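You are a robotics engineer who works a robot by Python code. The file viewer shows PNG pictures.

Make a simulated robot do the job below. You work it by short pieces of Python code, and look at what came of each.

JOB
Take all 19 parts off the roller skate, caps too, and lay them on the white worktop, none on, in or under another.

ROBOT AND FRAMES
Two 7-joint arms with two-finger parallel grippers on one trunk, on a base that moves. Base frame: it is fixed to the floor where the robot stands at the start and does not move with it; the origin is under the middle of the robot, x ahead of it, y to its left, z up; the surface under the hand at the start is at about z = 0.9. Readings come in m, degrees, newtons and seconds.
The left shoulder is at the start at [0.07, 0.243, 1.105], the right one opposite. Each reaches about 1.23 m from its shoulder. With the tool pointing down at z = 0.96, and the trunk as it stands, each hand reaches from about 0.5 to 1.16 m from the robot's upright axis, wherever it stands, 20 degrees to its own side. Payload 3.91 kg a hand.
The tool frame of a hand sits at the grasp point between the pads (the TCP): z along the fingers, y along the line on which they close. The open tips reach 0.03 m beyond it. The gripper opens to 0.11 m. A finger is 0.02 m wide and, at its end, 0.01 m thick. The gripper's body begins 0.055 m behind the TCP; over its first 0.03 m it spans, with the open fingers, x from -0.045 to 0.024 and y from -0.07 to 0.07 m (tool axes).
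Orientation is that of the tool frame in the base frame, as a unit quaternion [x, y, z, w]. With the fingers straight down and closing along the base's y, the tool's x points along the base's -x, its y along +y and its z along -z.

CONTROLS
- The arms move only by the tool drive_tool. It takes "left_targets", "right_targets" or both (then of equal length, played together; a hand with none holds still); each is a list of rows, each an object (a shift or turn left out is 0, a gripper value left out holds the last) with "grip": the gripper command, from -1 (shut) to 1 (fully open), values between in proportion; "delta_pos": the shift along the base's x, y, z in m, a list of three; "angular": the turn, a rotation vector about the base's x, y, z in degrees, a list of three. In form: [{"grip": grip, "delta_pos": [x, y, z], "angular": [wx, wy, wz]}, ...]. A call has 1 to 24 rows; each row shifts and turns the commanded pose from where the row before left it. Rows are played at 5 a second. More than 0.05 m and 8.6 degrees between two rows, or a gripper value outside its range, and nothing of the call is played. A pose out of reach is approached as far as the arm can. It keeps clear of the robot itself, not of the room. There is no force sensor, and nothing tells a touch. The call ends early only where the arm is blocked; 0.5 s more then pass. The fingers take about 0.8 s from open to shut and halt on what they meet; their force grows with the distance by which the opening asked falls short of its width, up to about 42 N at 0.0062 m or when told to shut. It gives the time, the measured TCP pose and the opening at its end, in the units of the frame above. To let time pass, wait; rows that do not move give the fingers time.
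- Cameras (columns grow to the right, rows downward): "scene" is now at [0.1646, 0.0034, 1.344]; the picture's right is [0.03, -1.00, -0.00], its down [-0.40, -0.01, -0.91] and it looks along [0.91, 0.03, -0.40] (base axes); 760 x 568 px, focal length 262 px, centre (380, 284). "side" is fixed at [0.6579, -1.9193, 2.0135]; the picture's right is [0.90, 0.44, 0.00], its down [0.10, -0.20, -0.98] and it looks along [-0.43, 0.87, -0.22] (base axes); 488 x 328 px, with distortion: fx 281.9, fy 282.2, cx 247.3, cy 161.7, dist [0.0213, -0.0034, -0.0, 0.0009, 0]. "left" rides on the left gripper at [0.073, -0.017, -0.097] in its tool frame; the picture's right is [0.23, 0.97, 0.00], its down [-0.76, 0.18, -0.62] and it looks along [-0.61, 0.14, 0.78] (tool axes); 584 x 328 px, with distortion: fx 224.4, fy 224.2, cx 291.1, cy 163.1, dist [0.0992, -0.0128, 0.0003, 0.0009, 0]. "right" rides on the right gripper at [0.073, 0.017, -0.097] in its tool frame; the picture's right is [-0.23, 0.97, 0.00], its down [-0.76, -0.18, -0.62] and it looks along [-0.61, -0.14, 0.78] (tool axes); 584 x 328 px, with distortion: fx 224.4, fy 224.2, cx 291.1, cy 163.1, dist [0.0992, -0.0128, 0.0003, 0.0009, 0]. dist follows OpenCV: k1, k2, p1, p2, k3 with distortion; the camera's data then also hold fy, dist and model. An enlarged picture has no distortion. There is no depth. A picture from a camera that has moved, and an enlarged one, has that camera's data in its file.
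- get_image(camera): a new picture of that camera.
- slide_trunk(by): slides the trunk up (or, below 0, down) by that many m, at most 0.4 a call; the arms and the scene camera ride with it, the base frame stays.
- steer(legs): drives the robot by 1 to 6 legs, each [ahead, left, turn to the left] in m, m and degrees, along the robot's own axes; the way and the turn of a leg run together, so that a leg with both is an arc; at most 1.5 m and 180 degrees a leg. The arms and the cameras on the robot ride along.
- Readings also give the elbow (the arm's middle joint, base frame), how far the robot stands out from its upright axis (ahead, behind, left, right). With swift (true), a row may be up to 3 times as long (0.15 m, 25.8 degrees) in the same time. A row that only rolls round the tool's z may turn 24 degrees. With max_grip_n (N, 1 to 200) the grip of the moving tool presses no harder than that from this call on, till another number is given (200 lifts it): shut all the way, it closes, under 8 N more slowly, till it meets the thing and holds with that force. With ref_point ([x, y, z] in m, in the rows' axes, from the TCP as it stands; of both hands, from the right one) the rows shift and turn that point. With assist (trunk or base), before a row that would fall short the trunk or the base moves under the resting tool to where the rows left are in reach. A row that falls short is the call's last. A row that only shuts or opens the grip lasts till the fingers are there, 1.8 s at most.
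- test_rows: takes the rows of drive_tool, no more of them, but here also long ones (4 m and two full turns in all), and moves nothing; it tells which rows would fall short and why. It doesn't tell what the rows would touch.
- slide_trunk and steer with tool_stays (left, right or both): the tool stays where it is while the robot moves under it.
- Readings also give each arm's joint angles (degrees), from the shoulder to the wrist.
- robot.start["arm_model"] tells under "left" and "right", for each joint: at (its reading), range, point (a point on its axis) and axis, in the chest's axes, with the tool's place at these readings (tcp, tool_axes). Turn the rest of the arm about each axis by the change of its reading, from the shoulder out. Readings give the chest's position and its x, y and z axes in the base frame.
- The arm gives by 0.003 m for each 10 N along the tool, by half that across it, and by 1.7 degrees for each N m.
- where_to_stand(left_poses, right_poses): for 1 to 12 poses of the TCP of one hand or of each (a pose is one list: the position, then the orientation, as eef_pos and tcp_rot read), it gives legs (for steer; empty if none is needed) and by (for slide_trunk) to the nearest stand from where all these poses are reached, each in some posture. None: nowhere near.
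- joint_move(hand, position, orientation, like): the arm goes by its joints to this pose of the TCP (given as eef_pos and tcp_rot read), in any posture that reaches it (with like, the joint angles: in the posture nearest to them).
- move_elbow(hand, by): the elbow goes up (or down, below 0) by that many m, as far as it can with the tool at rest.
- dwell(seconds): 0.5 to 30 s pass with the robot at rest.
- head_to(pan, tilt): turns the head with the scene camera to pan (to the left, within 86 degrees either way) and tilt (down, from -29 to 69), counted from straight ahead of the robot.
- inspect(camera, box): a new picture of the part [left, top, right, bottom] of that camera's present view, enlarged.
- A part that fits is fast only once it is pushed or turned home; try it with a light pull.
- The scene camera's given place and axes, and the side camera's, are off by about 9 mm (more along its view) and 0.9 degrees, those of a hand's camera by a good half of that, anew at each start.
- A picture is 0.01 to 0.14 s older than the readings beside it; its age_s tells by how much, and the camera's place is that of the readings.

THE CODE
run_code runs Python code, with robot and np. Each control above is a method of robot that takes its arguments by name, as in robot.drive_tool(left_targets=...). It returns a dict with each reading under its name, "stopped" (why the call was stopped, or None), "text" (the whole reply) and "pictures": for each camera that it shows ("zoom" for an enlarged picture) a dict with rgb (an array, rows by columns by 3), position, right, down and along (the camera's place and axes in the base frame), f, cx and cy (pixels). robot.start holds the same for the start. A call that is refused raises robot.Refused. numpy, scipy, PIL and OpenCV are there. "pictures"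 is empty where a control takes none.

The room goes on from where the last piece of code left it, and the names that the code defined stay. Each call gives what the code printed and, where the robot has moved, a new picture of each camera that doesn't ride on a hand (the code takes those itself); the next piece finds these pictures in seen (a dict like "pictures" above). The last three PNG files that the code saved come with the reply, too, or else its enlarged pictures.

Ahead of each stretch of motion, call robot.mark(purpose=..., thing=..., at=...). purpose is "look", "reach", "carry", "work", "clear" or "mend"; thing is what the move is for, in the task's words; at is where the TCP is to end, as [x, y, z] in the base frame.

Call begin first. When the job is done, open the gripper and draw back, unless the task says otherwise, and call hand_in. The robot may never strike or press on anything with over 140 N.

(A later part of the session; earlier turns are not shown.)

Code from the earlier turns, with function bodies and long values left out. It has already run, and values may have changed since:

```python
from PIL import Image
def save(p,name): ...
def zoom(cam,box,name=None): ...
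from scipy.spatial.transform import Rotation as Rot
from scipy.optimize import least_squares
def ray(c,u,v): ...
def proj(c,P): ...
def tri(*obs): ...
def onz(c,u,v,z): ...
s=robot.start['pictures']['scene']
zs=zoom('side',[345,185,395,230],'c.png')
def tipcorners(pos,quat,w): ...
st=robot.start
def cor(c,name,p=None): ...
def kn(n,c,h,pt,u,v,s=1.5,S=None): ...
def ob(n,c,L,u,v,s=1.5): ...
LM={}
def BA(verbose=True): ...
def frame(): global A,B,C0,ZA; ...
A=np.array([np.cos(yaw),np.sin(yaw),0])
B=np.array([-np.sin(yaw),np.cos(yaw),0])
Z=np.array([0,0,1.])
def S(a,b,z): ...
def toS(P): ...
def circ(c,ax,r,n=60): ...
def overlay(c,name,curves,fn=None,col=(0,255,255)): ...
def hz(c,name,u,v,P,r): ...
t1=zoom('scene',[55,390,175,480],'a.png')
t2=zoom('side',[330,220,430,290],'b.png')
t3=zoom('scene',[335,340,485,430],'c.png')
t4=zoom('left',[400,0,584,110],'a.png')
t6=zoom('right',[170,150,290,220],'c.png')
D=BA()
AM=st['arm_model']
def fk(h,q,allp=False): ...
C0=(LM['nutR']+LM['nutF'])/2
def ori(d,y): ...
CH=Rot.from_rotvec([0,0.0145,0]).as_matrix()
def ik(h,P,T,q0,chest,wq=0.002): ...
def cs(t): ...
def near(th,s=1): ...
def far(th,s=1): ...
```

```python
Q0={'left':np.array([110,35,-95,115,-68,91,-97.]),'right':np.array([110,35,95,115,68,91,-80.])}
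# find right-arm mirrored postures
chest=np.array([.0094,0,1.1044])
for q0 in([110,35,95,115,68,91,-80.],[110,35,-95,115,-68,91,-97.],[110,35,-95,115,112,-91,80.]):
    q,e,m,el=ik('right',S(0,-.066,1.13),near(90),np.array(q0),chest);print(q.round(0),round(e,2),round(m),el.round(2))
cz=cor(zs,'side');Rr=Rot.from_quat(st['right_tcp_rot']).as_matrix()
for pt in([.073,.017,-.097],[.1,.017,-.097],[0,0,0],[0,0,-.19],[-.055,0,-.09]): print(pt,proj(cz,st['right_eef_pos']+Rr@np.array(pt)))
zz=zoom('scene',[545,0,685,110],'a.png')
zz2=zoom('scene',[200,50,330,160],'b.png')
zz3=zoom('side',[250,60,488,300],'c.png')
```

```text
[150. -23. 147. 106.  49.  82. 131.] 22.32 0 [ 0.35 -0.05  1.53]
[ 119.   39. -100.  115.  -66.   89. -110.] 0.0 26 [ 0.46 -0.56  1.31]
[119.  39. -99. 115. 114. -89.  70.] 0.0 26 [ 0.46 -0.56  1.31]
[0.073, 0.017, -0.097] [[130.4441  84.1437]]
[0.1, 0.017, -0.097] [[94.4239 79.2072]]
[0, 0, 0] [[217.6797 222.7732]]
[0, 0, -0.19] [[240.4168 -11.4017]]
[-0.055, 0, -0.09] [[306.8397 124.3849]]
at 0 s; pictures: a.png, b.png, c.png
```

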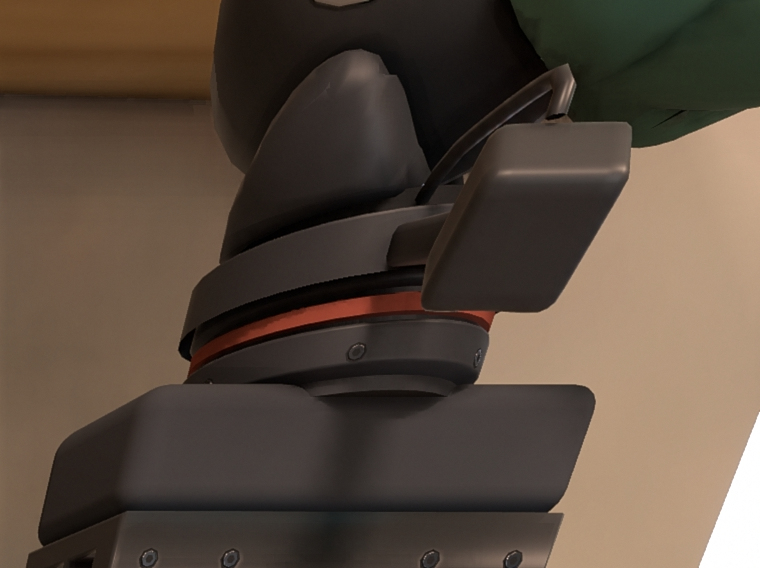

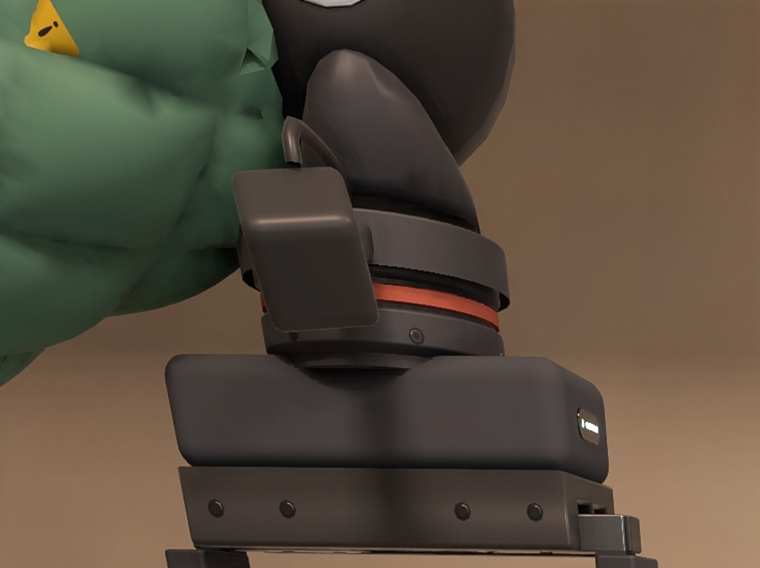

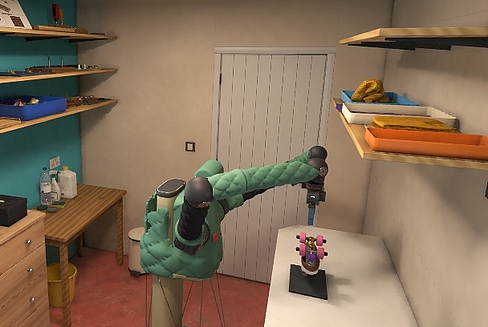

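```python
Q0['right']=np.array([119,39,-100,115,-66,89,-110.])
def Rz(t): return Rot.from_euler('z',t,degrees=True).as_matrix()
for dx,dz in[(0,0),(-.06,0),(-.12,0),(-.12,.1),(-.18,0)]:
  chest=np.array([.0094+dx,0,1.1044+dz]);print('base',dx,dz)
  for h,sg in(('left',1),('right',-1)):
    b=.066*sg;out=[]
    for nm,P,T in[('n0',S(-.12,b,1.093),near(0)),('n20',S(-.12,b,1.10),near(20)),('n40',S(-.11,b,1.11),near(40)),('dn',S(0,b,1.13),near(90)),('f45',S(.11,b,1.11),far(45)),('f30',S(.12,b,1.11),far(30)),
       ('pl f70',np.array([.55,.25*sg,.93]),far(70)),('pl f50',np.array([.55,.25*sg,.93]),far(50)),('pl f50 far',np.array([.7,.25*sg,.93]),far(50)),('pl n45',np.array([.75,.25*sg,.93]),near(45))]:
        q,e,m,el=ik(h,P,T,Q0[h],chest);out.append(f"{nm}:{m:.0f}{'!' if e>.1 else ''}")
    print('  ',h,out)
```

```text
base 0 0
   left ['n0:0!', 'n20:0!', 'n40:0!', 'dn:27', 'f45:10', 'f30:1', 'pl f70:19', 'pl f50:19', 'pl f50 far:15', 'pl n45:19']
   right ['n0:0!', 'n20:0!', 'n40:0!', 'dn:28', 'f45:7', 'f30:0!', 'pl f70:19', 'pl f50:18', 'pl f50 far:14', 'pl n45:19']
base -0.06 0
   left ['n0:0!', 'n20:0!', 'n40:5', 'dn:26', 'f45:6', 'f30:0!', 'pl f70:24', 'pl f50:18', 'pl f50 far:13', 'pl n45:27']
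   right ['n0:0!', 'n20:0!', 'n40:2', 'dn:27', 'f45:3', 'f30:0!', 'pl f70:25', 'pl f50:17', 'pl f50 far:12', 'pl n45:27']
base -0.12 0
   left ['n0:4', 'n20:5', 'n40:11', 'dn:26', 'f45:1', 'f30:0!', 'pl f70:24', 'pl f50:16', 'pl f50 far:11', 'pl n45:32']
   right ['n0:0!', 'n20:2', 'n40:9', 'dn:27', 'f45:0', 'f30:0!', 'pl f70:24', 'pl f50:15', 'pl f50 far:10', 'pl n45:35']
base -0.12 0.1
   left ['n0:5', 'n20:5', 'n40:9', 'dn:30', 'f45:6', 'f30:0!', 'pl f70:28', 'pl f50:19', 'pl f50 far:14', 'pl n45:24']
   right ['n0:0!', 'n20:2', 'n40:7', 'dn:31', 'f45:3', 'f30:0!', 'pl f70:28', 'pl f50:18', 'pl f50 far:13', 'pl n45:25']
base -0.18 0
   left ['n0:6', 'n20:12', 'n40:18', 'dn:25', 'f45:0!', 'f30:0!', 'pl f70:23', 'pl f50:14', 'pl f50 far:8', 'pl n45:35']
   right ['n0:0!', 'n20:9', 'n40:16', 'dn:26', 'f45:0!', 'f30:0!', 'pl f70:23', 'pl f50:13', 'pl f50 far:6', 'pl n45:38']
at 0 s; pictures: none, as the robot has not moved
```

```python
LAST=dict(st)
CMD={h:[np.array(st[h+'_eef_pos']),Rot.from_quat(st[h+'_tcp_rot']).as_matrix(),1.0] for h in('left','right')}
def G(w): return float(np.clip(w/0.055-1,-1,1))
def meas(h,r=None):
    r=r or LAST;return np.array(r[h+'_eef_pos']),Rot.from_quat(r[h+'_tcp_rot']).as_matrix()
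def W(P=None,T=None,g=None,v=.045,n=0,w=8.0): return dict(P=P,T=T,g=g,v=v,n=n,w=w)
def plan(h,wps,tb=1.5,start=None):
    P,T,g=start or CMD[h];ts=[0];Ps=[P];Ts=[T];gs=[g]
    for k in wps:
        P1=Ps[-1] if k['P'] is None else np.array(k['P'],float);T1=Ts[-1] if k['T'] is None else k['T'];g1=gs[-1] if k['g'] is None else k['g']
        n=max(np.linalg.norm(P1-Ps[-1])/k['v'],np.degrees(Rot.from_matrix(T1@Ts[-1].T).magnitude())/k['w'],k['n'],1e-3)
        ts.append(ts[-1]+n);Ps.append(P1);Ts.append(T1);gs.append(g1)
    ts=np.array(ts);N=int(np.ceil(ts[-1]+tb-1e-6));ts*= (N-tb)/ts[-1]
    from scipy.spatial.transform import Slerp
    sl=Slerp(ts,Rot.from_matrix(np.array(Ts)));Ps=np.array(Ps);out=[]
    for i in range(1,N+1):
        tt=np.clip(i-np.linspace(0,tb,15),0,ts[-1])
        p=np.array([np.interp(tt,ts,Ps[:,j]).mean() for j in range(3)])
        out.append((p,sl(tt).mean().as_matrix(),float(np.interp(tt,ts,gs).mean())))
    return out
def torows(h,tr,start=None):
    P,T,g=start or CMD[h];rows=[]
    for p,t,g in tr:
        rows.append(dict(grip=float(np.clip(round(g,4),-1,1)),delta_pos=[float(x) for x in p-P],angular=[float(x) for x in np.degrees(Rot.from_matrix(t@T.T).as_rotvec())]));P,T=p,t
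    return rows
def rep(h):
    P,T=meas(h);c=CMD[h]
    print(h,'t',LAST['clock'],'S',toS(P),'P',P,'err mm(a,b,z)',(np.array([A,B,Z])@(P-c[0])*1000).round(1),'rot',np.degrees(Rot.from_matrix(T@c[1].T).as_rotvec()).round(1),'w',LAST[h+'_gripper_width'],'q',LAST[h+'_joint angles'],'stop',LAST['stopped'])
def upd(r):
    global LAST
    LAST={**LAST,**{k:v for k,v in r.items() if k!='pictures'}}
def run(h,tr,quiet=False,**kw):
    rows=torows(h,tr);n=len(rows);k=int(np.ceil(n/24));sz=int(np.ceil(n/k))
    for i in range(0,n,sz):
        r=robot.drive_tool(**{h+'_targets':rows[i:i+sz]},**kw);upd(r)
        j=min(i+sz,n)-1;CMD[h]=list(tr[j])
        if r['stopped']:
            print(r['text']);rep(h);raise RuntimeError('stopped: '+str(r['stopped']))
    if not quiet: print(n,'rows',end=' ');rep(h)
    return r
def go(h,*wps,tb=1.5,**kw): return run(h,plan(h,wps,tb),**kw)
def test(h,tr,start=None):
    rows=torows(h,tr)
    r=robot.test_rows(**{h+'_targets':rows[:24]});print(len(rows),r['text'])
def grip(h,g,**kw):
    r=robot.drive_tool(**{h+'_targets':[dict(grip=g)]},**kw);upd(r);CMD[h][2]=g;rep(h);return r
def mark(p,t,at): robot.mark(purpose=p,thing=t,at=[round(float(x),4) for x in at])
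ZA=1.0935
Tn=near(48)
def tcp_for(corner,T,pt): return corner-T@np.array(pt)
Pg=tcp_for(S(-.0570,.066,ZA),Tn,[-.01,0,.03]);Ppre=Pg-Tn[:,2]*.03
print(toS(Pg),toS(Ppre))
tr=plan('left',[W(Ppre+np.array([0,.01,.04]),Tn,G(.04)),W(Ppre,v=.03),W(Pg),W(Pg-A*.03)])
test('left',tr)
Tw=near(48);Pw=S(-.04,.066,ZA)-Tw[:,2]*.018
test('left',plan('left',[W(Pw,Tw),W(Pw-A*.055)]))
```

```text
[-0.0845  0.066   1.1091] [-0.1046  0.066   1.1314]
10 every row is in reach
9 every row is in reach
at 0 s; pictures: scene, side
```

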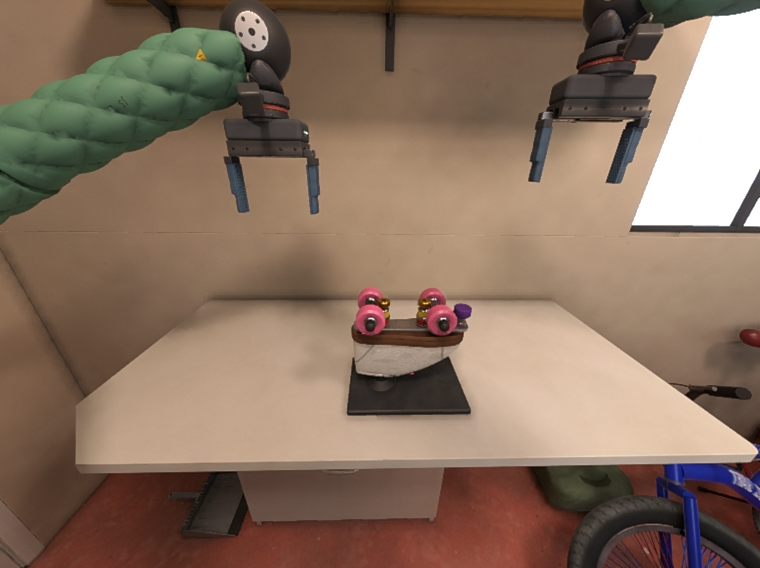

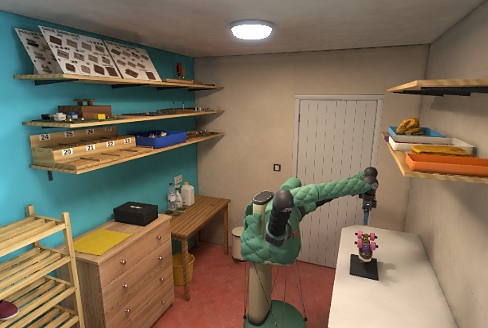

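```python
mark('reach','near rear axle cap',Pg)
go('left',W(Ppre+np.array([-.005,.012,.035]),Tn,G(.04)),W(Ppre,v=.03))
def info(z): print({k:v for k,v in z.items() if k!='rgb'})
def box_at(cam,P,rad,c=None):
    if c is None: c=robot.get_image(camera=cam)['pictures'][cam]
    cc=cor(c,cam);H,Wd=c['rgb'].shape[:2];u,v=proj(cc,P)[0];dd=(np.array(P)-cc['position'])@cc['along'];r=max(c['f']*rad/dd,4)
    hw=min(r*Wd/H,Wd/2);r=min(r,H/2);u=np.clip(u,hw,Wd-hw);v=np.clip(v,r,H-r)
    return [int(u-hw),int(v-r),int(u+hw),int(v+r)]
def look(cam,P,rad,fn=None,curves=None):
    z=zoom(cam,box_at(cam,P,rad))
    if fn:
        if curves: overlay(z,cam,curves,fn)
        else: save(z,fn)
    return z
def pads(h,r=None):
    r=r or LAST;P,T=meas(h,r);w=r[h+'_gripper_width']/2+.001
    return [np.array([P+T@np.array([x,s_*w,z]) for x,z in[(-.0096,0),(-.0096,.0297),(.0096,.0297),(.0096,0)]]) for s_ in(1,-1)]
h1=look('left',S(-.05,.045,ZA),.055,'a.png');
h2=look('side',S(-.04,.066,ZA+.01),.07,'b.png',pads('left'))
h3=robot.get_image(camera='left')['pictures']['left'];overlay(h3,'left',pads('left'),'c.png')
print(proj(cor(h1,'left'),[LM['capRN'],LM['nutR'],LM['capFN'],LM['nutF']]))
```

```text
9 rows left t 3.6 S [-0.1059  0.0653  1.1334] P [0.518  0.0368 1.1334] err mm(a,b,z) [-1.3 -0.7  2. ] rot [-0.2  0.   0.2] w 0.0402 q [118.3, 34.4, -89.2, 141.4, -102.1, 97.3, -70.1] stop None
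[[ 358.4503  160.9085]
 [ 262.8542  249.7629]
 [-122.2897   56.2146]
 [  58.2449  212.0017]]
at 4 s; pictures: scene, side, a.png, b.png, c.png
```

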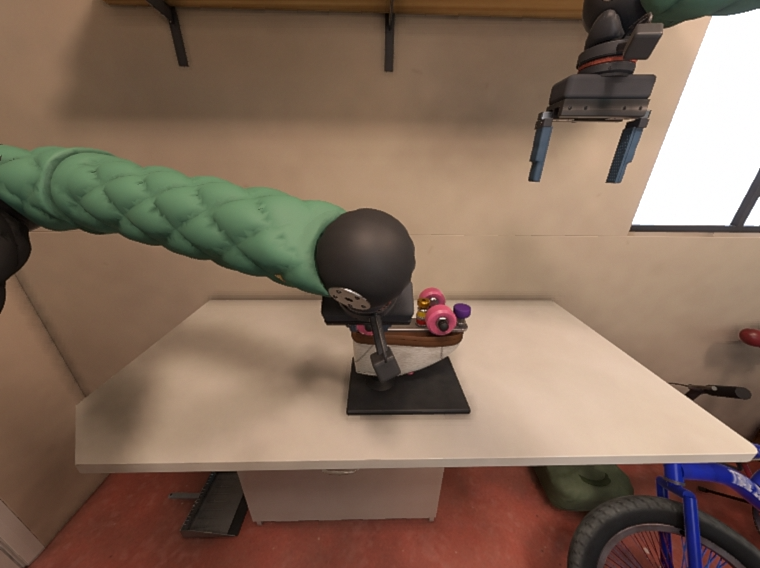

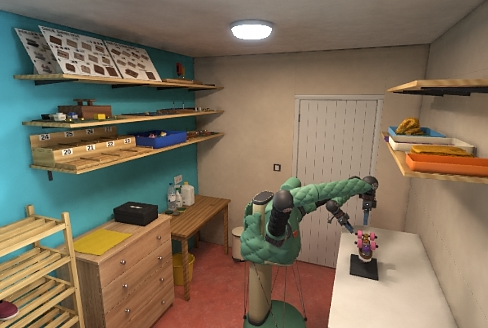

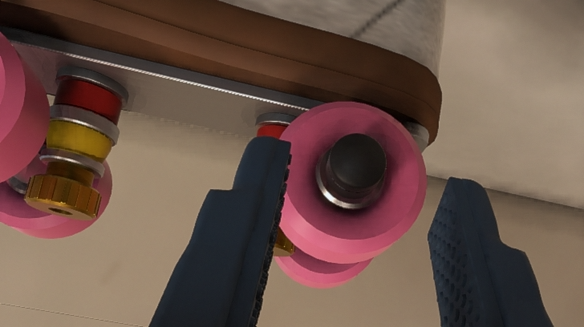

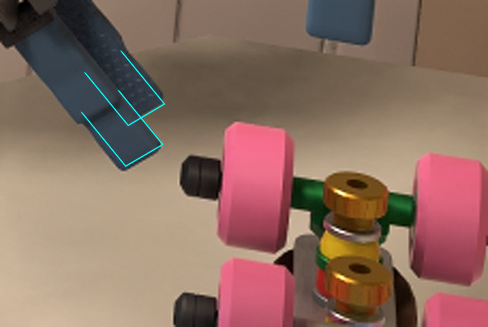

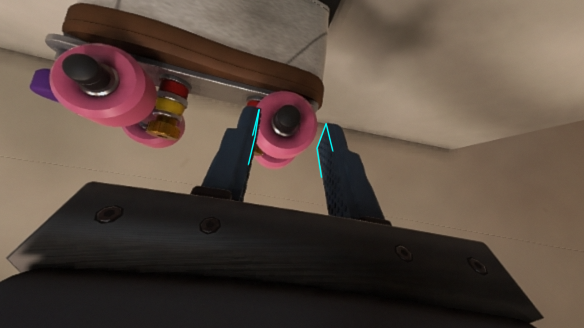

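```python
ob('left',h1,'capRN',358,159.5,1.5);ob('left',h1,'nutF',61,211,1.5)
D=BA();C0=(LM['nutR']+LM['nutF'])/2;C0[2]=0
for L in LM:
    if L[0] not in 'TP':print(L,toS(LM[L]))
def wheelc(b,s_,ZA,cap=True):
    return [circ(S(s_*a,b,ZA),A,r) for a,r in[(.0255,.0235),(.029,.027),(.0505,.027),(.054,.0235)]+([(.054,.009),(.066,.009)] if cap else [])]
h4=look('left',S(-.055,.066,ZA),.035,'a.png',wheelc(.066,-1,ZA))
overlay(h2,'side',wheelc(.066,-1,ZA)+wheelc(.066,1,ZA),'b.png');
h5=look('left',S(-.055,-.066,ZA),.05,'c.png',wheelc(-.066,-1,ZA))
```

```text
scene [-4.0458 -5.9849  0.5423] [ 0.2547 -0.4449 -1.046 ]
side [ 2.6775 -2.1892  3.6206] [0.1072 0.7552 0.2181]
left [0.0822 1.3514 1.3766] [-0.2779  0.0743 -0.0064]
right [-0.3896 -5.1133  5.4404] [-0.2277 -0.0204  0.0599]
P1 [0.5361 0.0845 0.9013] [3.3975 1.5083 3.9707]
P2 [ 0.5531 -0.1625  0.9022] [2.3947 1.4621 2.3773]
T1 [0.4183 0.5143 0.8989] [2.5233 5.228  4.348 ]
T2 [0.531  0.6456 0.8966] [2.2301 4.6516 3.5054]
T3 [ 1.1036 -0.6197  0.8953] [10.3441  7.0974  8.1525]
T4 [1.0041 0.6677 0.9022] [4.2577 5.2505 4.366 ]
capFF [ 0.7023 -0.0817  1.0945] [1.3207 1.337  1.5684]
capFN [ 0.565  -0.0915  1.0952] [1.4721 0.862  1.1817]
capRF [0.6931 0.0501 1.0942] [1.4611 1.8157 1.8482]
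capRN [0.5557 0.0397 1.0952] [1.5449 0.5335 0.8813]
nutF [ 0.6314 -0.0604  1.1148] [0.8956 0.4469 0.7675]
nutR [0.626  0.0191 1.1146] [0.8457 0.4646 0.8591]
toe [ 0.6369 -0.1398  1.0979] [1.1039 0.6396 1.0214]
e [-0.0004  0.0012 -0.0004] cost 17.336832549784063
capFF [ 0.069  -0.0662  1.0945]
capFN [-0.0686 -0.0661  1.0952]
capRF [0.0693 0.0659 1.0942]
capRN [-0.0686  0.0654  1.0952]
nutF [-0.0001 -0.0398  1.1148]
nutR [0.0001 0.0398 1.1146]
toe [-0.0003 -0.1194  1.0979]
at 4 s; pictures: a.png, b.png, c.png
```

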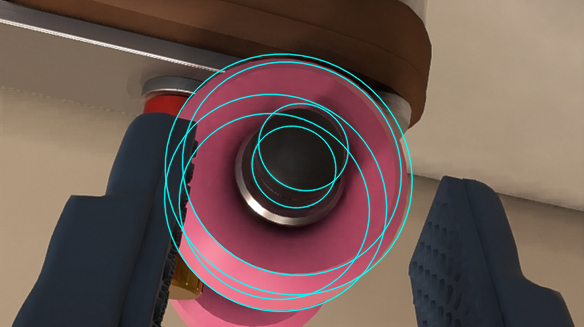

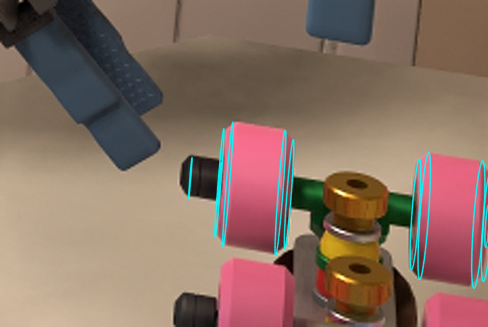

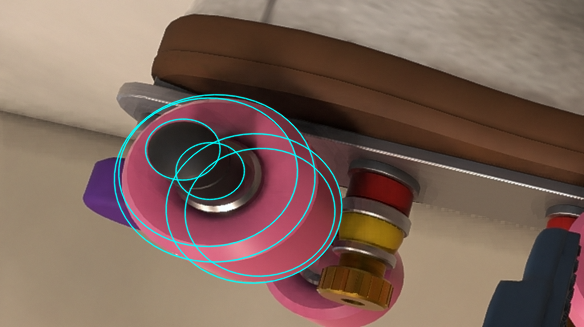

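```python
ZA=1.0938;BX=.0658
Pg=tcp_for(S(-.0560,BX,ZA),Tn,[-.01,0,.03])
go('left',W(Pg,v=.015),tb=1)
h2=look('side',S(-.05,.066,ZA+.005),.04,'b.png',pads('left'))
P,T=meas('left');print('corner',toS(P+T@np.array([-.01,0,.03])))
```

```text
4 rows left t 4.7 S [-0.0856  0.0669  1.1104] P [0.5385 0.0399 1.1104] err mm(a,b,z) [-2.1  1.1  1. ] rot [-0.2  0.   0.2] w 0.0402 q [116.5, 34.9, -92.0, 140.6, -106.1, 95.7, -71.1] stop None
corner [-0.0581  0.0669  1.0948]
at 5 s; pictures: scene, side, b.png
```

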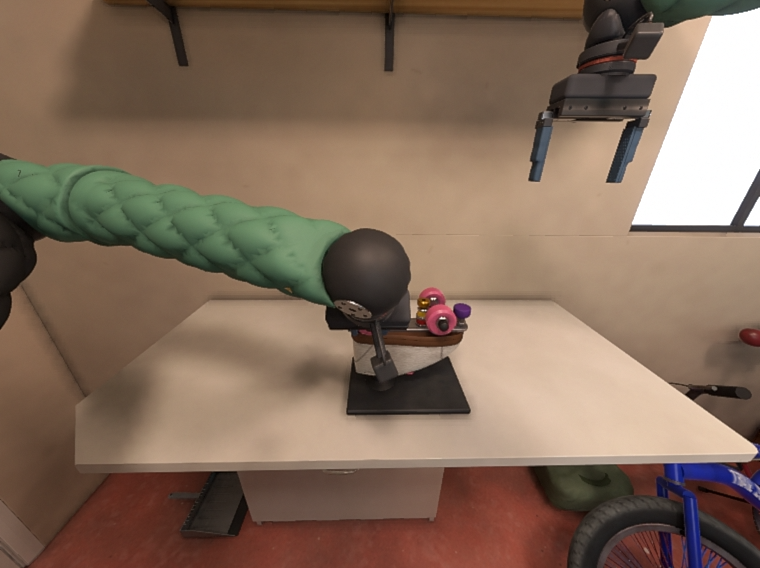

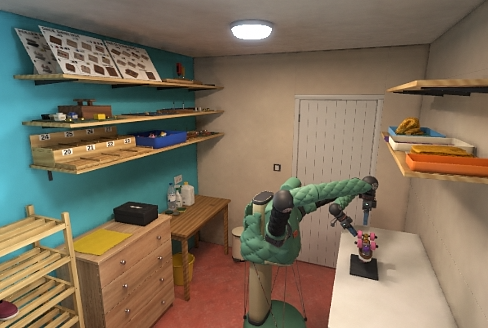

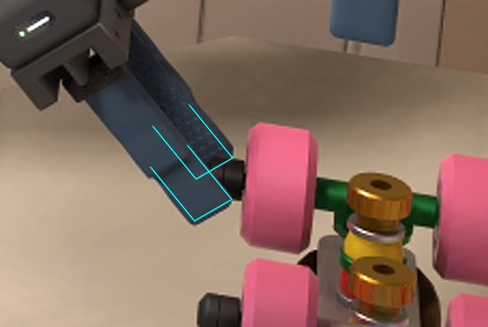

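```python
def sync(h):
    P,T=meas(h);CMD[h][0]=P;CMD[h][1]=T
sync('left')
run('left',[(Pg,CMD['left'][1],G(.03))])
grip('left',-1)
P0=meas('left')[0]
mark('work','near rear axle cap',Pg-A*.03)
go('left',W(CMD['left'][0]-A*.004,v=.002),tb=.5)
print('moved',np.array([A,B,Z])@(meas('left')[0]-P0)*1000)
h2=look('side',S(-.05,.066,ZA+.005),.04,'b.png',wheelc(BX,-1,ZA))
h4=look('left',S(-.055,.066,ZA),.035,'a.png',wheelc(BX,-1,ZA))
```

```text
1 rows left t 5.4 S [-0.0825  0.0641  1.1094] P [0.5418 0.0374 1.1094] err mm(a,b,z) [ 1.  -1.7 -0. ] rot [ 0.   0.  -0.1] w 0.0302 q [116.4, 34.8, -92.1, 140.3, -106.3, 95.7, -71.3] stop None
left t 6.0 S [-0.0831  0.065   1.1103] P [0.5412 0.0382 1.1103] err mm(a,b,z) [ 0.4 -0.8  0.9] rot [ 0.3  0.  -0. ] w 0.0168 q [116.4, 34.8, -92.1, 140.2, -106.1, 95.7, -71.4] stop None
3 rows left t 7.1 S [-0.0858  0.0633  1.1104] P [0.5386 0.0363 1.1104] err mm(a,b,z) [ 1.7 -2.5  1. ] rot [ 0.3  0.  -0. ] w 0.0168 q [116.5, 34.5, -91.9, 140.6, -105.9, 96.0, -70.9] stop None
moved [-2.7292 -1.7092  0.1   ]
at 7 s; pictures: scene, side, b.png, a.png
```

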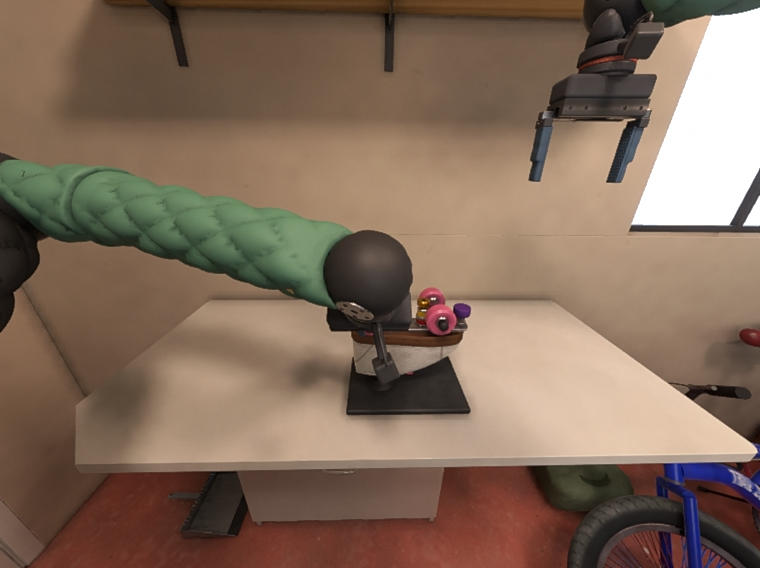

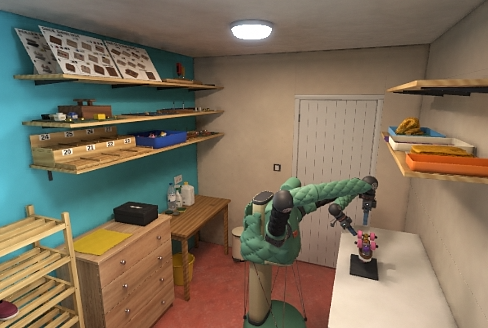

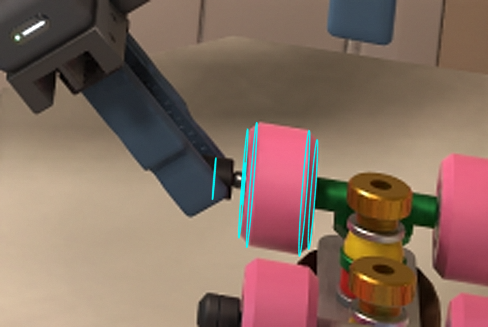

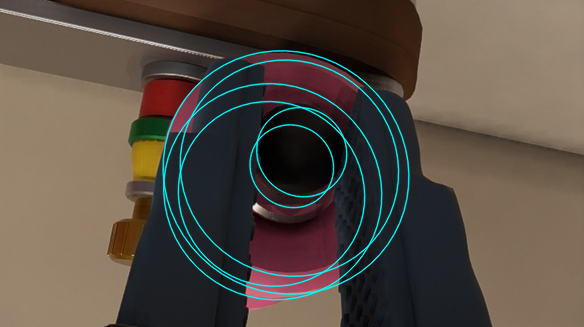

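```python
CMD['left'][0]=CMD['left'][0]+np.array([A,B,Z]).T@np.array([.7,-1.2,.6])/1000
P=CMD['left'][0];s_=toS(P)
go('left',W(S(s_[0]-.020,BX-.0003,s_[2]),v=.008),tb=1)
def capc(Pe,ax,L=.0165): # open end centre, outward axis
    return [circ(Pe+ax*d,ax,r) for d,r in[(0,.009),(L-.004,.009),(L,.005)]]
P,T,_=CMD['left'];corner=P+T@np.array([-.01,0,.03]);print(toS(corner))
Pe=corner+A*.002;Pe[2]=ZA
h2=look('side',S(-.07,.066,ZA+.005),.03,'b.png',capc(Pe,-A))
save(h2,'c.png')
h4=look('left',S(-.075,.066,ZA),.025,'a.png',capc(Pe,-A))
```

```text
4 rows left t 8.5 S [-0.1069  0.0645  1.1096] P [0.5175 0.036  1.1096] err mm(a,b,z) [-0.1 -1.  -0.4] rot [0.2 0.1 0.1] w 0.0168 q [116.9, 33.9, -91.0, 142.5, -104.5, 97.0, -68.5] stop None
[-0.0793  0.0656  1.0944]
at 9 s; pictures: scene, side, b.png, c.png, a.png
```

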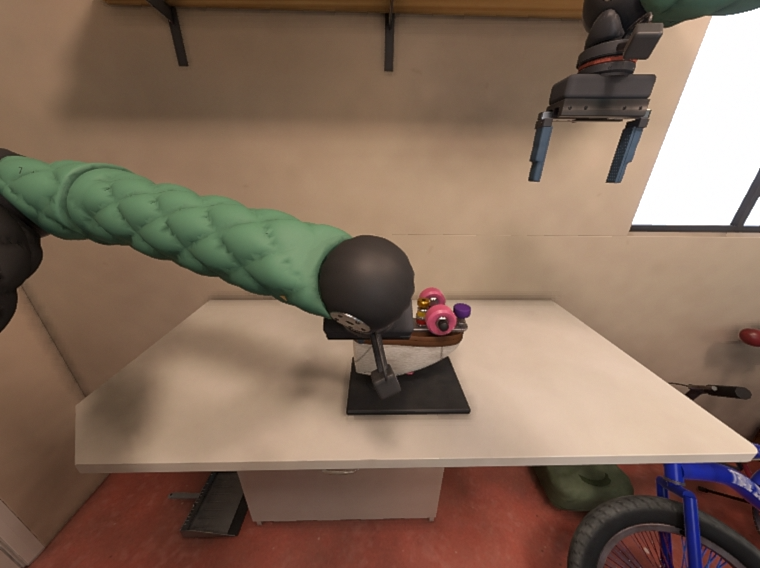

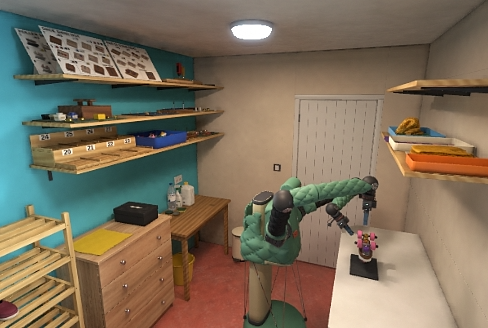

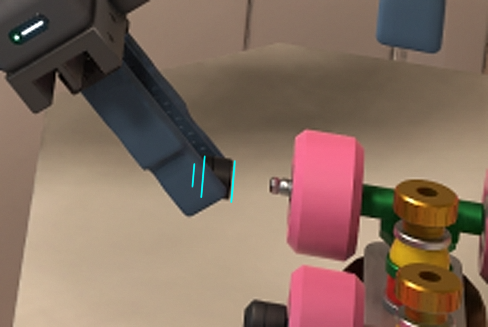

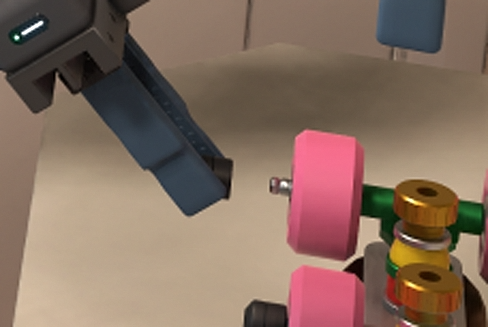

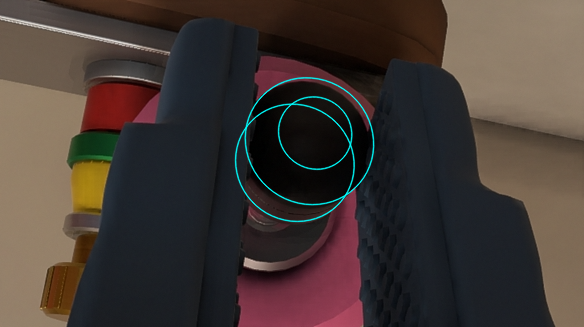

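```python
def boxpts(x,y,z,st_=.008):
    g=[np.linspace(a,b,max(2,int(abs(b-a)/st_)+1)) for a,b in(x,y,z)]
    p=np.array(np.meshgrid(*g)).reshape(3,-1).T
    m=np.zeros(len(p),bool)
    for j,gg in enumerate(g): m|=(p[:,j]==gg[0])|(p[:,j]==gg[-1])
    return p[m]
def handpts(h,g):
    w=max((g+1)*.055,.0)/2;sg=-1 if h=='left' else 1
    F=[boxpts((-.01,.01),(s_*w,s_*(w+.01)),(0,.03),.005) for s_ in(1,-1)]+[boxpts((-.011,.011),(s_*w,s_*(w+.016)),(-.055,0),.006) for s_ in(1,-1)]
    Bd=[boxpts((-.045,.024),(-.07,.07),(-.085,-.055),.012),boxpts((-.058,.04),(-.062,.062),(-.15,-.085),.015),boxpts((.06,.095),(sg*.017-.02,sg*.017+.02),(-.135,-.088),.012),boxpts((-.05,.05),(-.05,.05),(-.24,-.15),.02)]
    return np.vstack(F),np.vstack(Bd)
# obstacles in skate frame: ('box',lo,hi) / ('cyl',centre,axis idx,r,halflen)
OB={'boot':('box',(-.046,-.128,.91),(.046,.1,1.052)),'plate':('box',(-.024,-.135,1.05),(.024,.1,1.0605)),'stand':('box',(-.088,-.14,.9),(.088,.115,.913)),
    'toe':('cyl',(0,-.1194,1.08),2,.0178,.019)}
for nm,b in(('R',1),('F',-1)):
    OB['stack'+nm]=('cyl',(0,b*.04,1.087),2,.0135,.028);OB['hanger'+nm]=('cyl',(0,b*BX,ZA),0,.007,.026);OB['axle'+nm]=('cyl',(0,b*BX,ZA),0,.003,.06)
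    for n2,a in(('N',-1),('F',1)):
        OB['wheel'+nm+n2]=('cyl',(a*.04,b*BX,ZA),0,.027,.0143);OB['cap'+nm+n2]=('cyl',(a*.062,b*BX,ZA),0,.009,.008)
MS=np.array([A,B,Z])
def sdf(o,p):
    if o[0]=='box':
        lo,hi=np.array(o[1]),np.array(o[2]);q=np.abs(p-(lo+hi)/2)-(hi-lo)/2
    else:
        d=p-np.array(o[1]);ax=o[2];q=np.c_[np.linalg.norm(np.delete(d,ax,1),axis=1)-o[3],np.abs(d[:,ax])-o[4]]
    return np.linalg.norm(np.maximum(q,0),axis=1)+np.minimum(q.max(1),0)
def clear(h,tr,skip=(),held=None,wmin=0,show=4,start=None):
    best={};prev=start or CMD[h]
    for i,cur in enumerate(tr):
        for f in(.5,1):
            P=prev[0]*(1-f)+cur[0]*f;T=Rot.from_matrix([prev[1],cur[1]]).mean([1-f+1e-9,f]).as_matrix()
            F,Bd=handpts(h,max(cur[2],G(wmin)))
            for nm,pts in(('fing',F),('body',Bd))+((('held',held),) if held is not None else ()):
                w=P+pts@T.T;p=(w-C0)@MS.T
                for k,o in list(OB.items())+[('table',None),('wall',None)]:
                    if k in skip: continue
                    d=(w[:,2].min()-.9) if k=='table' else ((1.0-w[:,0]).min() if k=='wall' else sdf(o,p).min())
                    if d<best.get((k,nm),(9,))[0]: best[(k,nm)]=(d,i)
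        prev=cur
    print('clear:',[(k,round(v[0]*1000,1),v[1]) for k,v in sorted(best.items(),key=lambda kv:kv[1][0])[:show]])
def RB(t): return Rot.from_rotvec(B*np.radians(t)).as_matrix()
ZT=.9
del OB['capRN']
P,T,_=CMD['left'];e_t=T.T@(corner+A*.0015-P);e_t[1]=0
Tp=RB(90)@T;spot=np.array([.52,.20,ZT+.002]);Pp=spot-Tp@e_t
tr=plan('left',[W(P+B*.07-A*.005+Z*.0,RB(20)@T),W(Pp+Z*.04,Tp),W(Pp,v=.015)])
clear('left',tr,wmin=.018,show=6);test('left',tr)
mark('carry','near rear axle cap',Pp)
run('left',tr)
h4=look('left',spot+Z*.005,.025,'a.png',[circ(np.array([*spot[:2],ZT]),Z,.009)]);save(h4,'b.png')
h2=look('scene',spot+Z*.01,.035,'c.png')
```

```text
clear: [(('table', 'fing'), np.float64(3.4), 15), (('wheelRN', 'body'), np.float64(11.3), 6), (('axleR', 'fing'), np.float64(20.0), 0), (('plate', 'body'), np.float64(22.0), 8), (('boot', 'body'), np.float64(23.8), 8), (('wheelRN', 'fing'), np.float64(25.6), 0)]
16 every row is in reach
16 rows left t 12.8 S [-0.0782  0.2277  0.9307] P [0.5344 0.2009 0.9307] err mm(a,b,z) [-1.2 -0.1 -0.3] rot [-0.4  0.  -0.1] w 0.0168 q [92.0, 52.5, -96.9, 118.1, -46.6, 101.0, -107.9] stop None
at 13 s; pictures: scene, side, a.png, b.png, c.png
```

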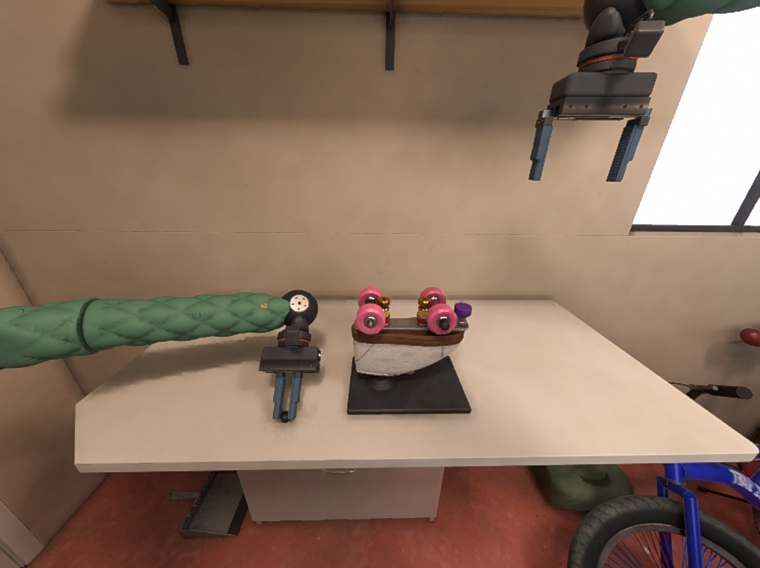

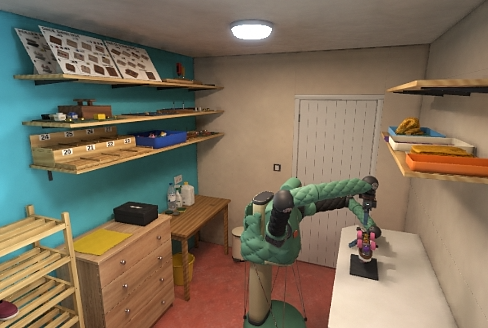

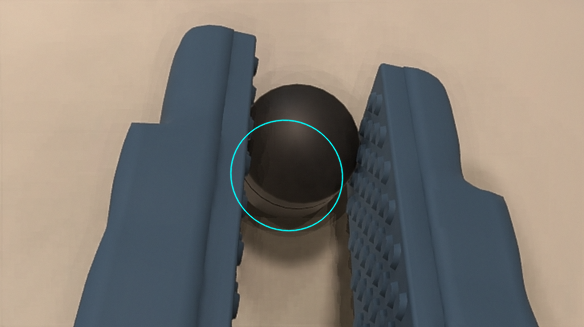

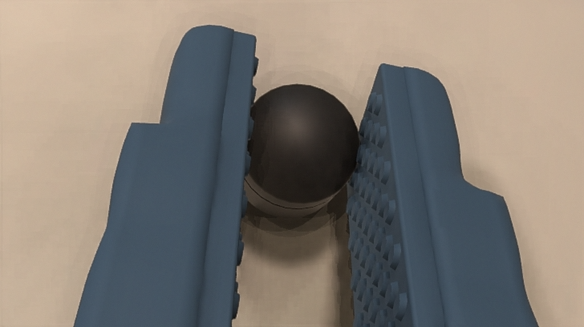

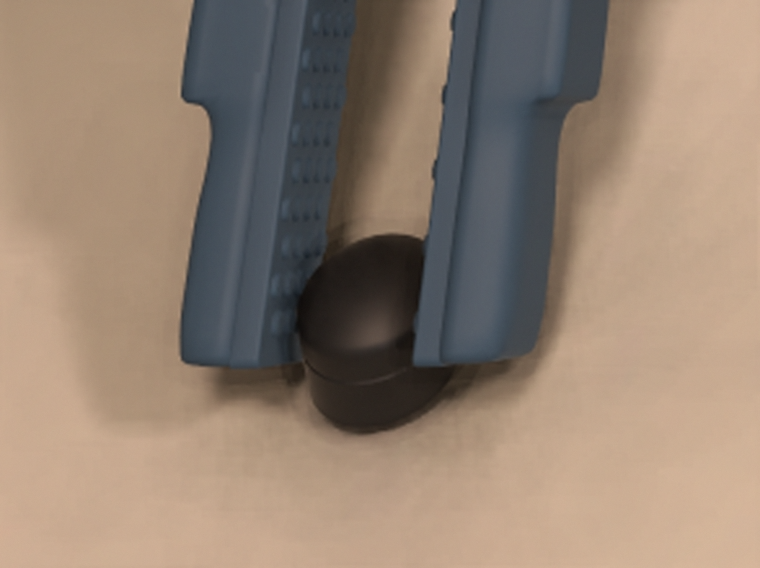

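```python
go('left',W(CMD['left'][0]-Z*.002,v=.002),tb=.5)
bx=box_at('left',spot+Z*.005,.025);ha=zoom('left',bx)
mark('clear','near rear axle cap',CMD['left'][0]+Z*.05)
grip('left',G(.034))
hb=zoom('left',bx)
Image.fromarray(np.vstack([ha['rgb'],hb['rgb']])).save('a.png')
h2=look('scene',spot+Z*.01,.035,'c.png')
```

```text
2 rows left t 13.4 S [-0.0773  0.228   0.9287] P [0.5353 0.2012 0.9287] err mm(a,b,z) [-0.3  0.2 -0.3] rot [-0.4  0.  -0.1] w 0.0168 q [91.8, 52.5, -96.9, 118.1, -46.7, 101.0, -107.9] stop None
left t 14.2 S [-0.0772  0.2282  0.9284] P [0.5354 0.2014 0.9284] err mm(a,b,z) [-0.2  0.4 -0.6] rot [-0.4  0.1 -0.1] w 0.0338 q [91.8, 52.5, -96.9, 118.1, -46.7, 101.0, -108.0] stop None
at 14 s; pictures: scene, side, a.png, c.png
```

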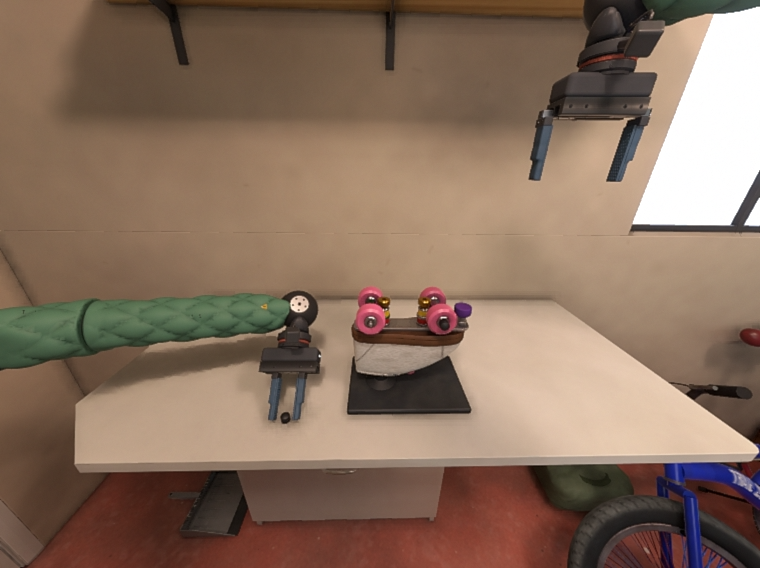

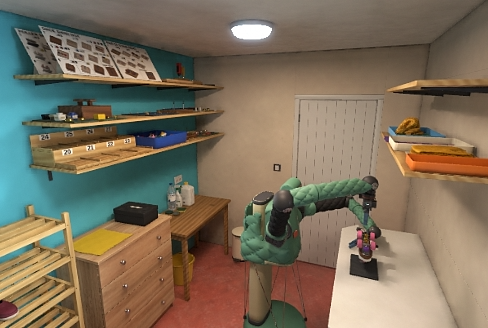

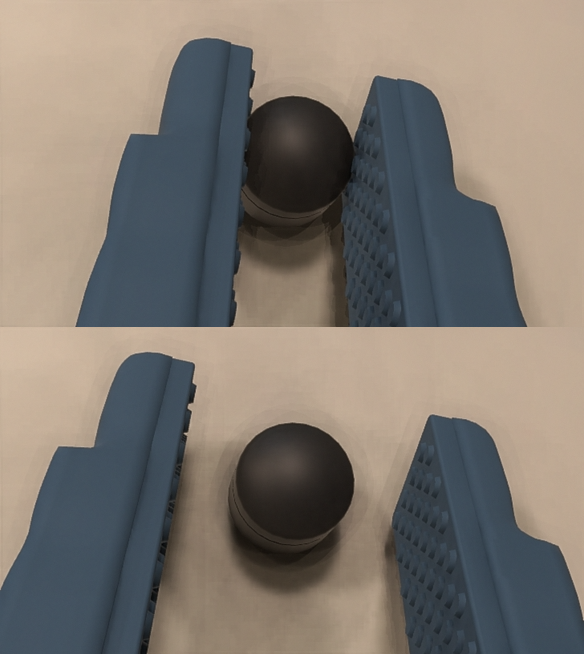

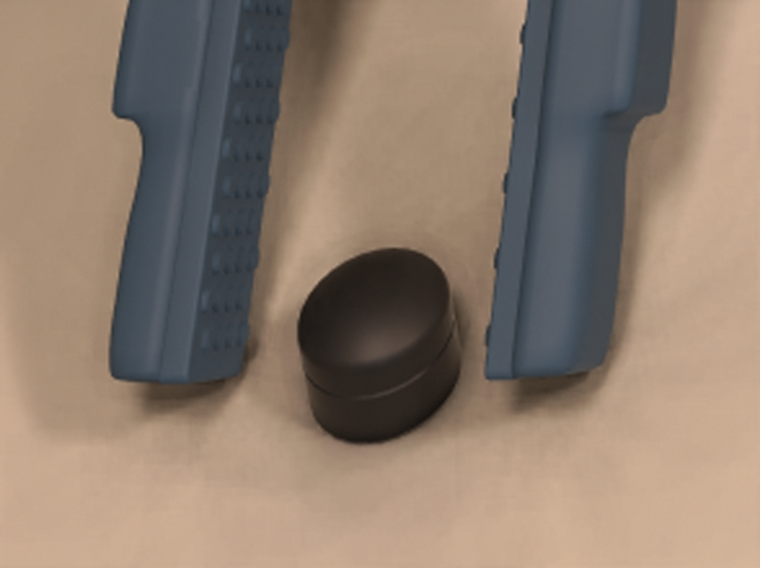

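```python
def addpart(nm,xy,r,hh): 
    p=toS([xy[0],xy[1],ZT+hh/2]);OB['t_'+nm]=('cyl',tuple(p),2,r,hh/2)
addpart('capRN',spot,.009,.016)
P,T,g=CMD['left']
Pg=tcp_for(S(-.0295,BX,ZA-.0015),Tn,[-.01,0,.03])
tr=plan('left',[W(P+Z*.04+A*.008,v=.03),W(Pg-Tn[:,2]*.05+B*.075,RB(22)@Tn,G(.07)),W(Pg-Tn[:,2]*.045,Tn),W(Pg,v=.018)])
clear('left',tr,show=6);test('left',tr)
mark('reach','near rear wheel',Pg)
run('left',tr)
h4=look('left',S(-.04,BX,ZA),.05,'a.png',wheelc(BX,-1,ZA,False)+pads('left'))
h2=look('side',S(-.04,BX,ZA),.05,'b.png',pads('left'))
```

```text
clear: [(('table', 'fing'), np.float64(6.3), 0), (('wheelRN', 'fing'), np.float64(8.0), 15), (('t_capRN', 'fing'), np.float64(8.0), 0), (('stackR', 'fing'), np.float64(17.4), 16), (('wheelRN', 'body'), np.float64(20.7), 6), (('axleR', 'fing'), np.float64(24.4), 12)]
17 every row is in reach
17 rows left t 18.6 S [-0.057   0.0658  1.1105] P [0.5671 0.0409 1.1105] err mm(a,b,z) [-0.   0.   2.6] rot [ 0.4  0.2 -0. ] w 0.0697 q [115.7, 35.6, -93.1, 137.9, -107.8, 94.4, -74.8] stop None
at 19 s; pictures: scene, side, a.png, b.png
```

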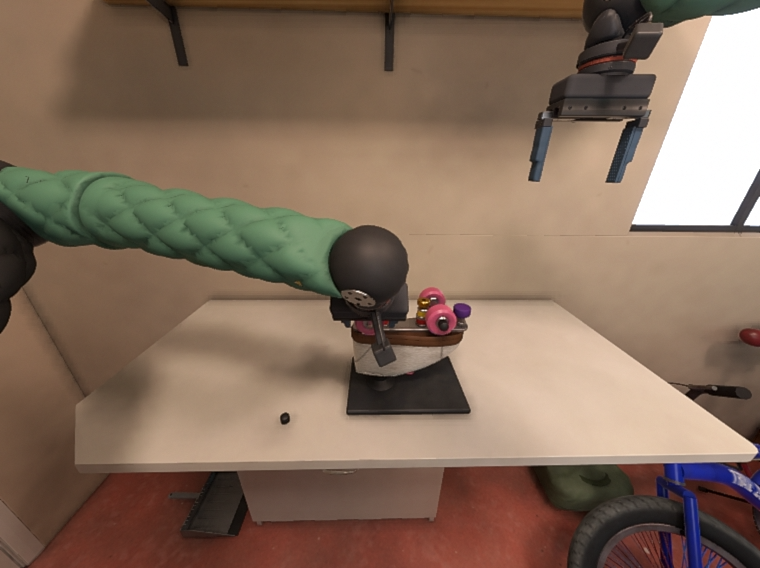

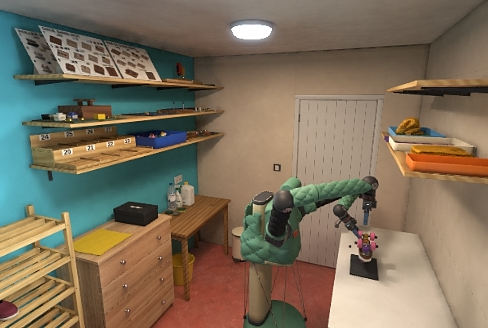

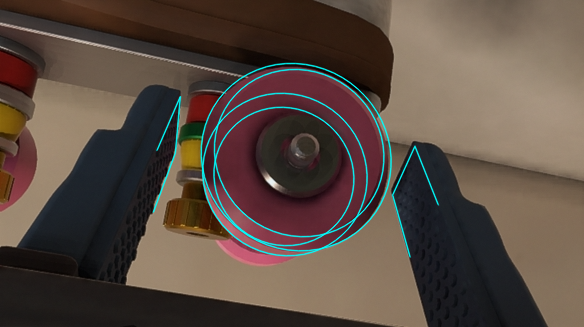

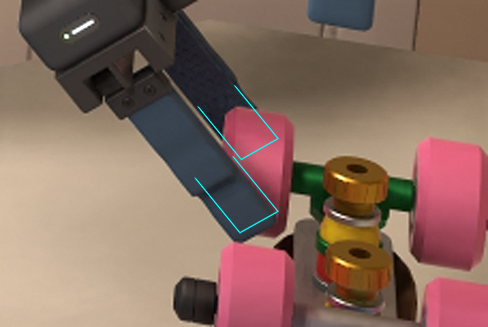

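```python
grip('left',-1,max_grip_n=200)
mark('work','near rear wheel',Pg-A*.048)
go('left',W(Pg-A*.006,v=.004),tb=.5)
e=MS@(meas('left')[0]-CMD['left'][0])
if abs(e[0])<.003:
    go('left',W(Pg-A*.046,v=.014),tb=1)
h2=look('side',S(-.06,BX,ZA),.05,'b.png',[c-A*.046 for c in wheelc(BX,-1,ZA,False)])
```

```text
left t 19.6 S [-0.0572  0.0661  1.1107] P [0.5669 0.0412 1.1107] err mm(a,b,z) [-0.2  0.3  2.8] rot [ 0.2  0.3 -0.1] w 0.0531 q [115.6, 35.8, -93.0, 137.9, -107.7, 94.3, -74.8] stop None
2 rows left t 20.3 S [-0.063   0.0649  1.1087] P [0.5612 0.0396 1.1087] err mm(a,b,z) [-0.  -0.9  0.8] rot [ 0.2  0.2 -0.1] w 0.0531 q [115.7, 35.7, -92.8, 138.6, -107.5, 94.5, -74.1] stop None
4 rows left t 21.6 S [-0.1029  0.0657  1.1082] P [0.5214 0.0375 1.1082] err mm(a,b,z) [ 0.1 -0.1  0.3] rot [ 0.3  0.4 -0.1] w 0.0531 q [116.9, 34.1, -91.6, 142.2, -104.8, 96.4, -69.3] stop None
at 22 s; pictures: scene, side, b.png
```

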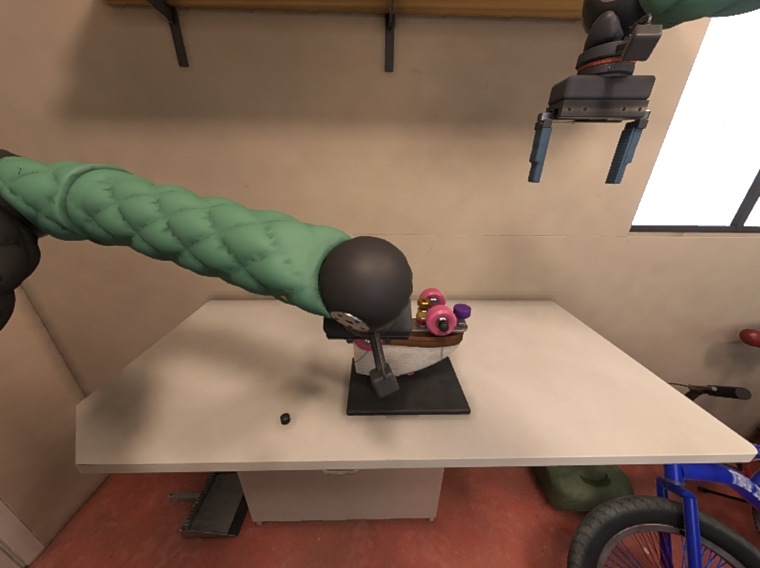

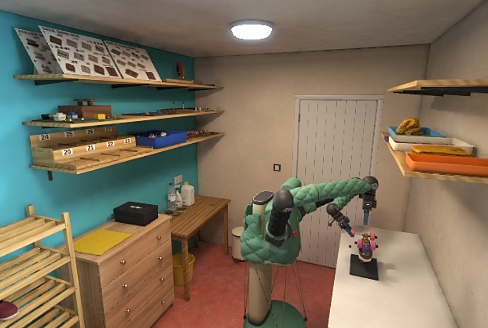

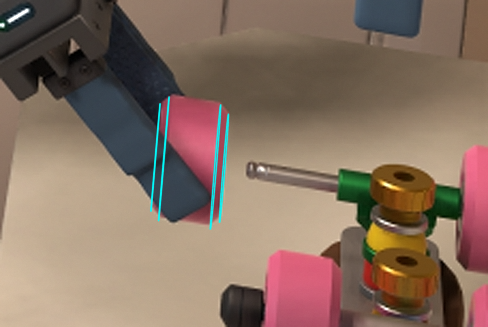

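```python
def heldcyl(h,Pe,ax,r,L,pose=None):
    P,T,_=pose or CMD[h];pts=np.vstack([circ(Pe+ax*d,ax,r,20) for d in np.linspace(0,L,3)]+[[Pe]]);return (pts-P)@T
del OB['wheelRN']
P,T,_=CMD['left'];Pe=S(-.0255-.046,BX,ZA);e_t=T.T@(Pe-P);held=heldcyl('left',Pe,-A,.027,.0285)
Tp=RB(90)@T;spot=np.array([.52,.30,ZT+.0002]);Pp=spot-Tp@e_t
tr=plan('left',[W(P+B*.09-A*.004,RB(20)@T),W(Pp+Z*.035,Tp),W(Pp,v=.013)])
clear('left',tr,held=held,wmin=.054,show=6);test('left',tr)
mark('carry','near rear wheel',Pp)
run('left',tr)
bx=box_at('left',spot+Z*.015,.05);ha=zoom('left',bx)
h2=look('scene',spot+Z*.01,.045,'c.png');save(ha,'a.png')
```

```text
clear: [(('table', 'held'), np.float64(0.2), 15), (('table', 'fing'), np.float64(4.2), 15), (('axleR', 'held'), np.float64(12.5), 0), (('axleR', 'fing'), np.float64(18.6), 1), (('boot', 'held'), np.float64(30.2), 0), (('table', 'body'), np.float64(35.1), 15)]
16 every row is in reach
16 rows left t 25.8 S [-0.0714  0.3291  0.9325] P [0.534  0.3025 0.9325] err mm(a,b,z) [0.  1.5 0.8] rot [-0.4 -0.1 -0.2] w 0.0531 q [94.7, 61.7, -100.2, 117.7, -48.8, 106.7, -116.1] stop None
at 26 s; pictures: scene, side, c.png, a.png
```

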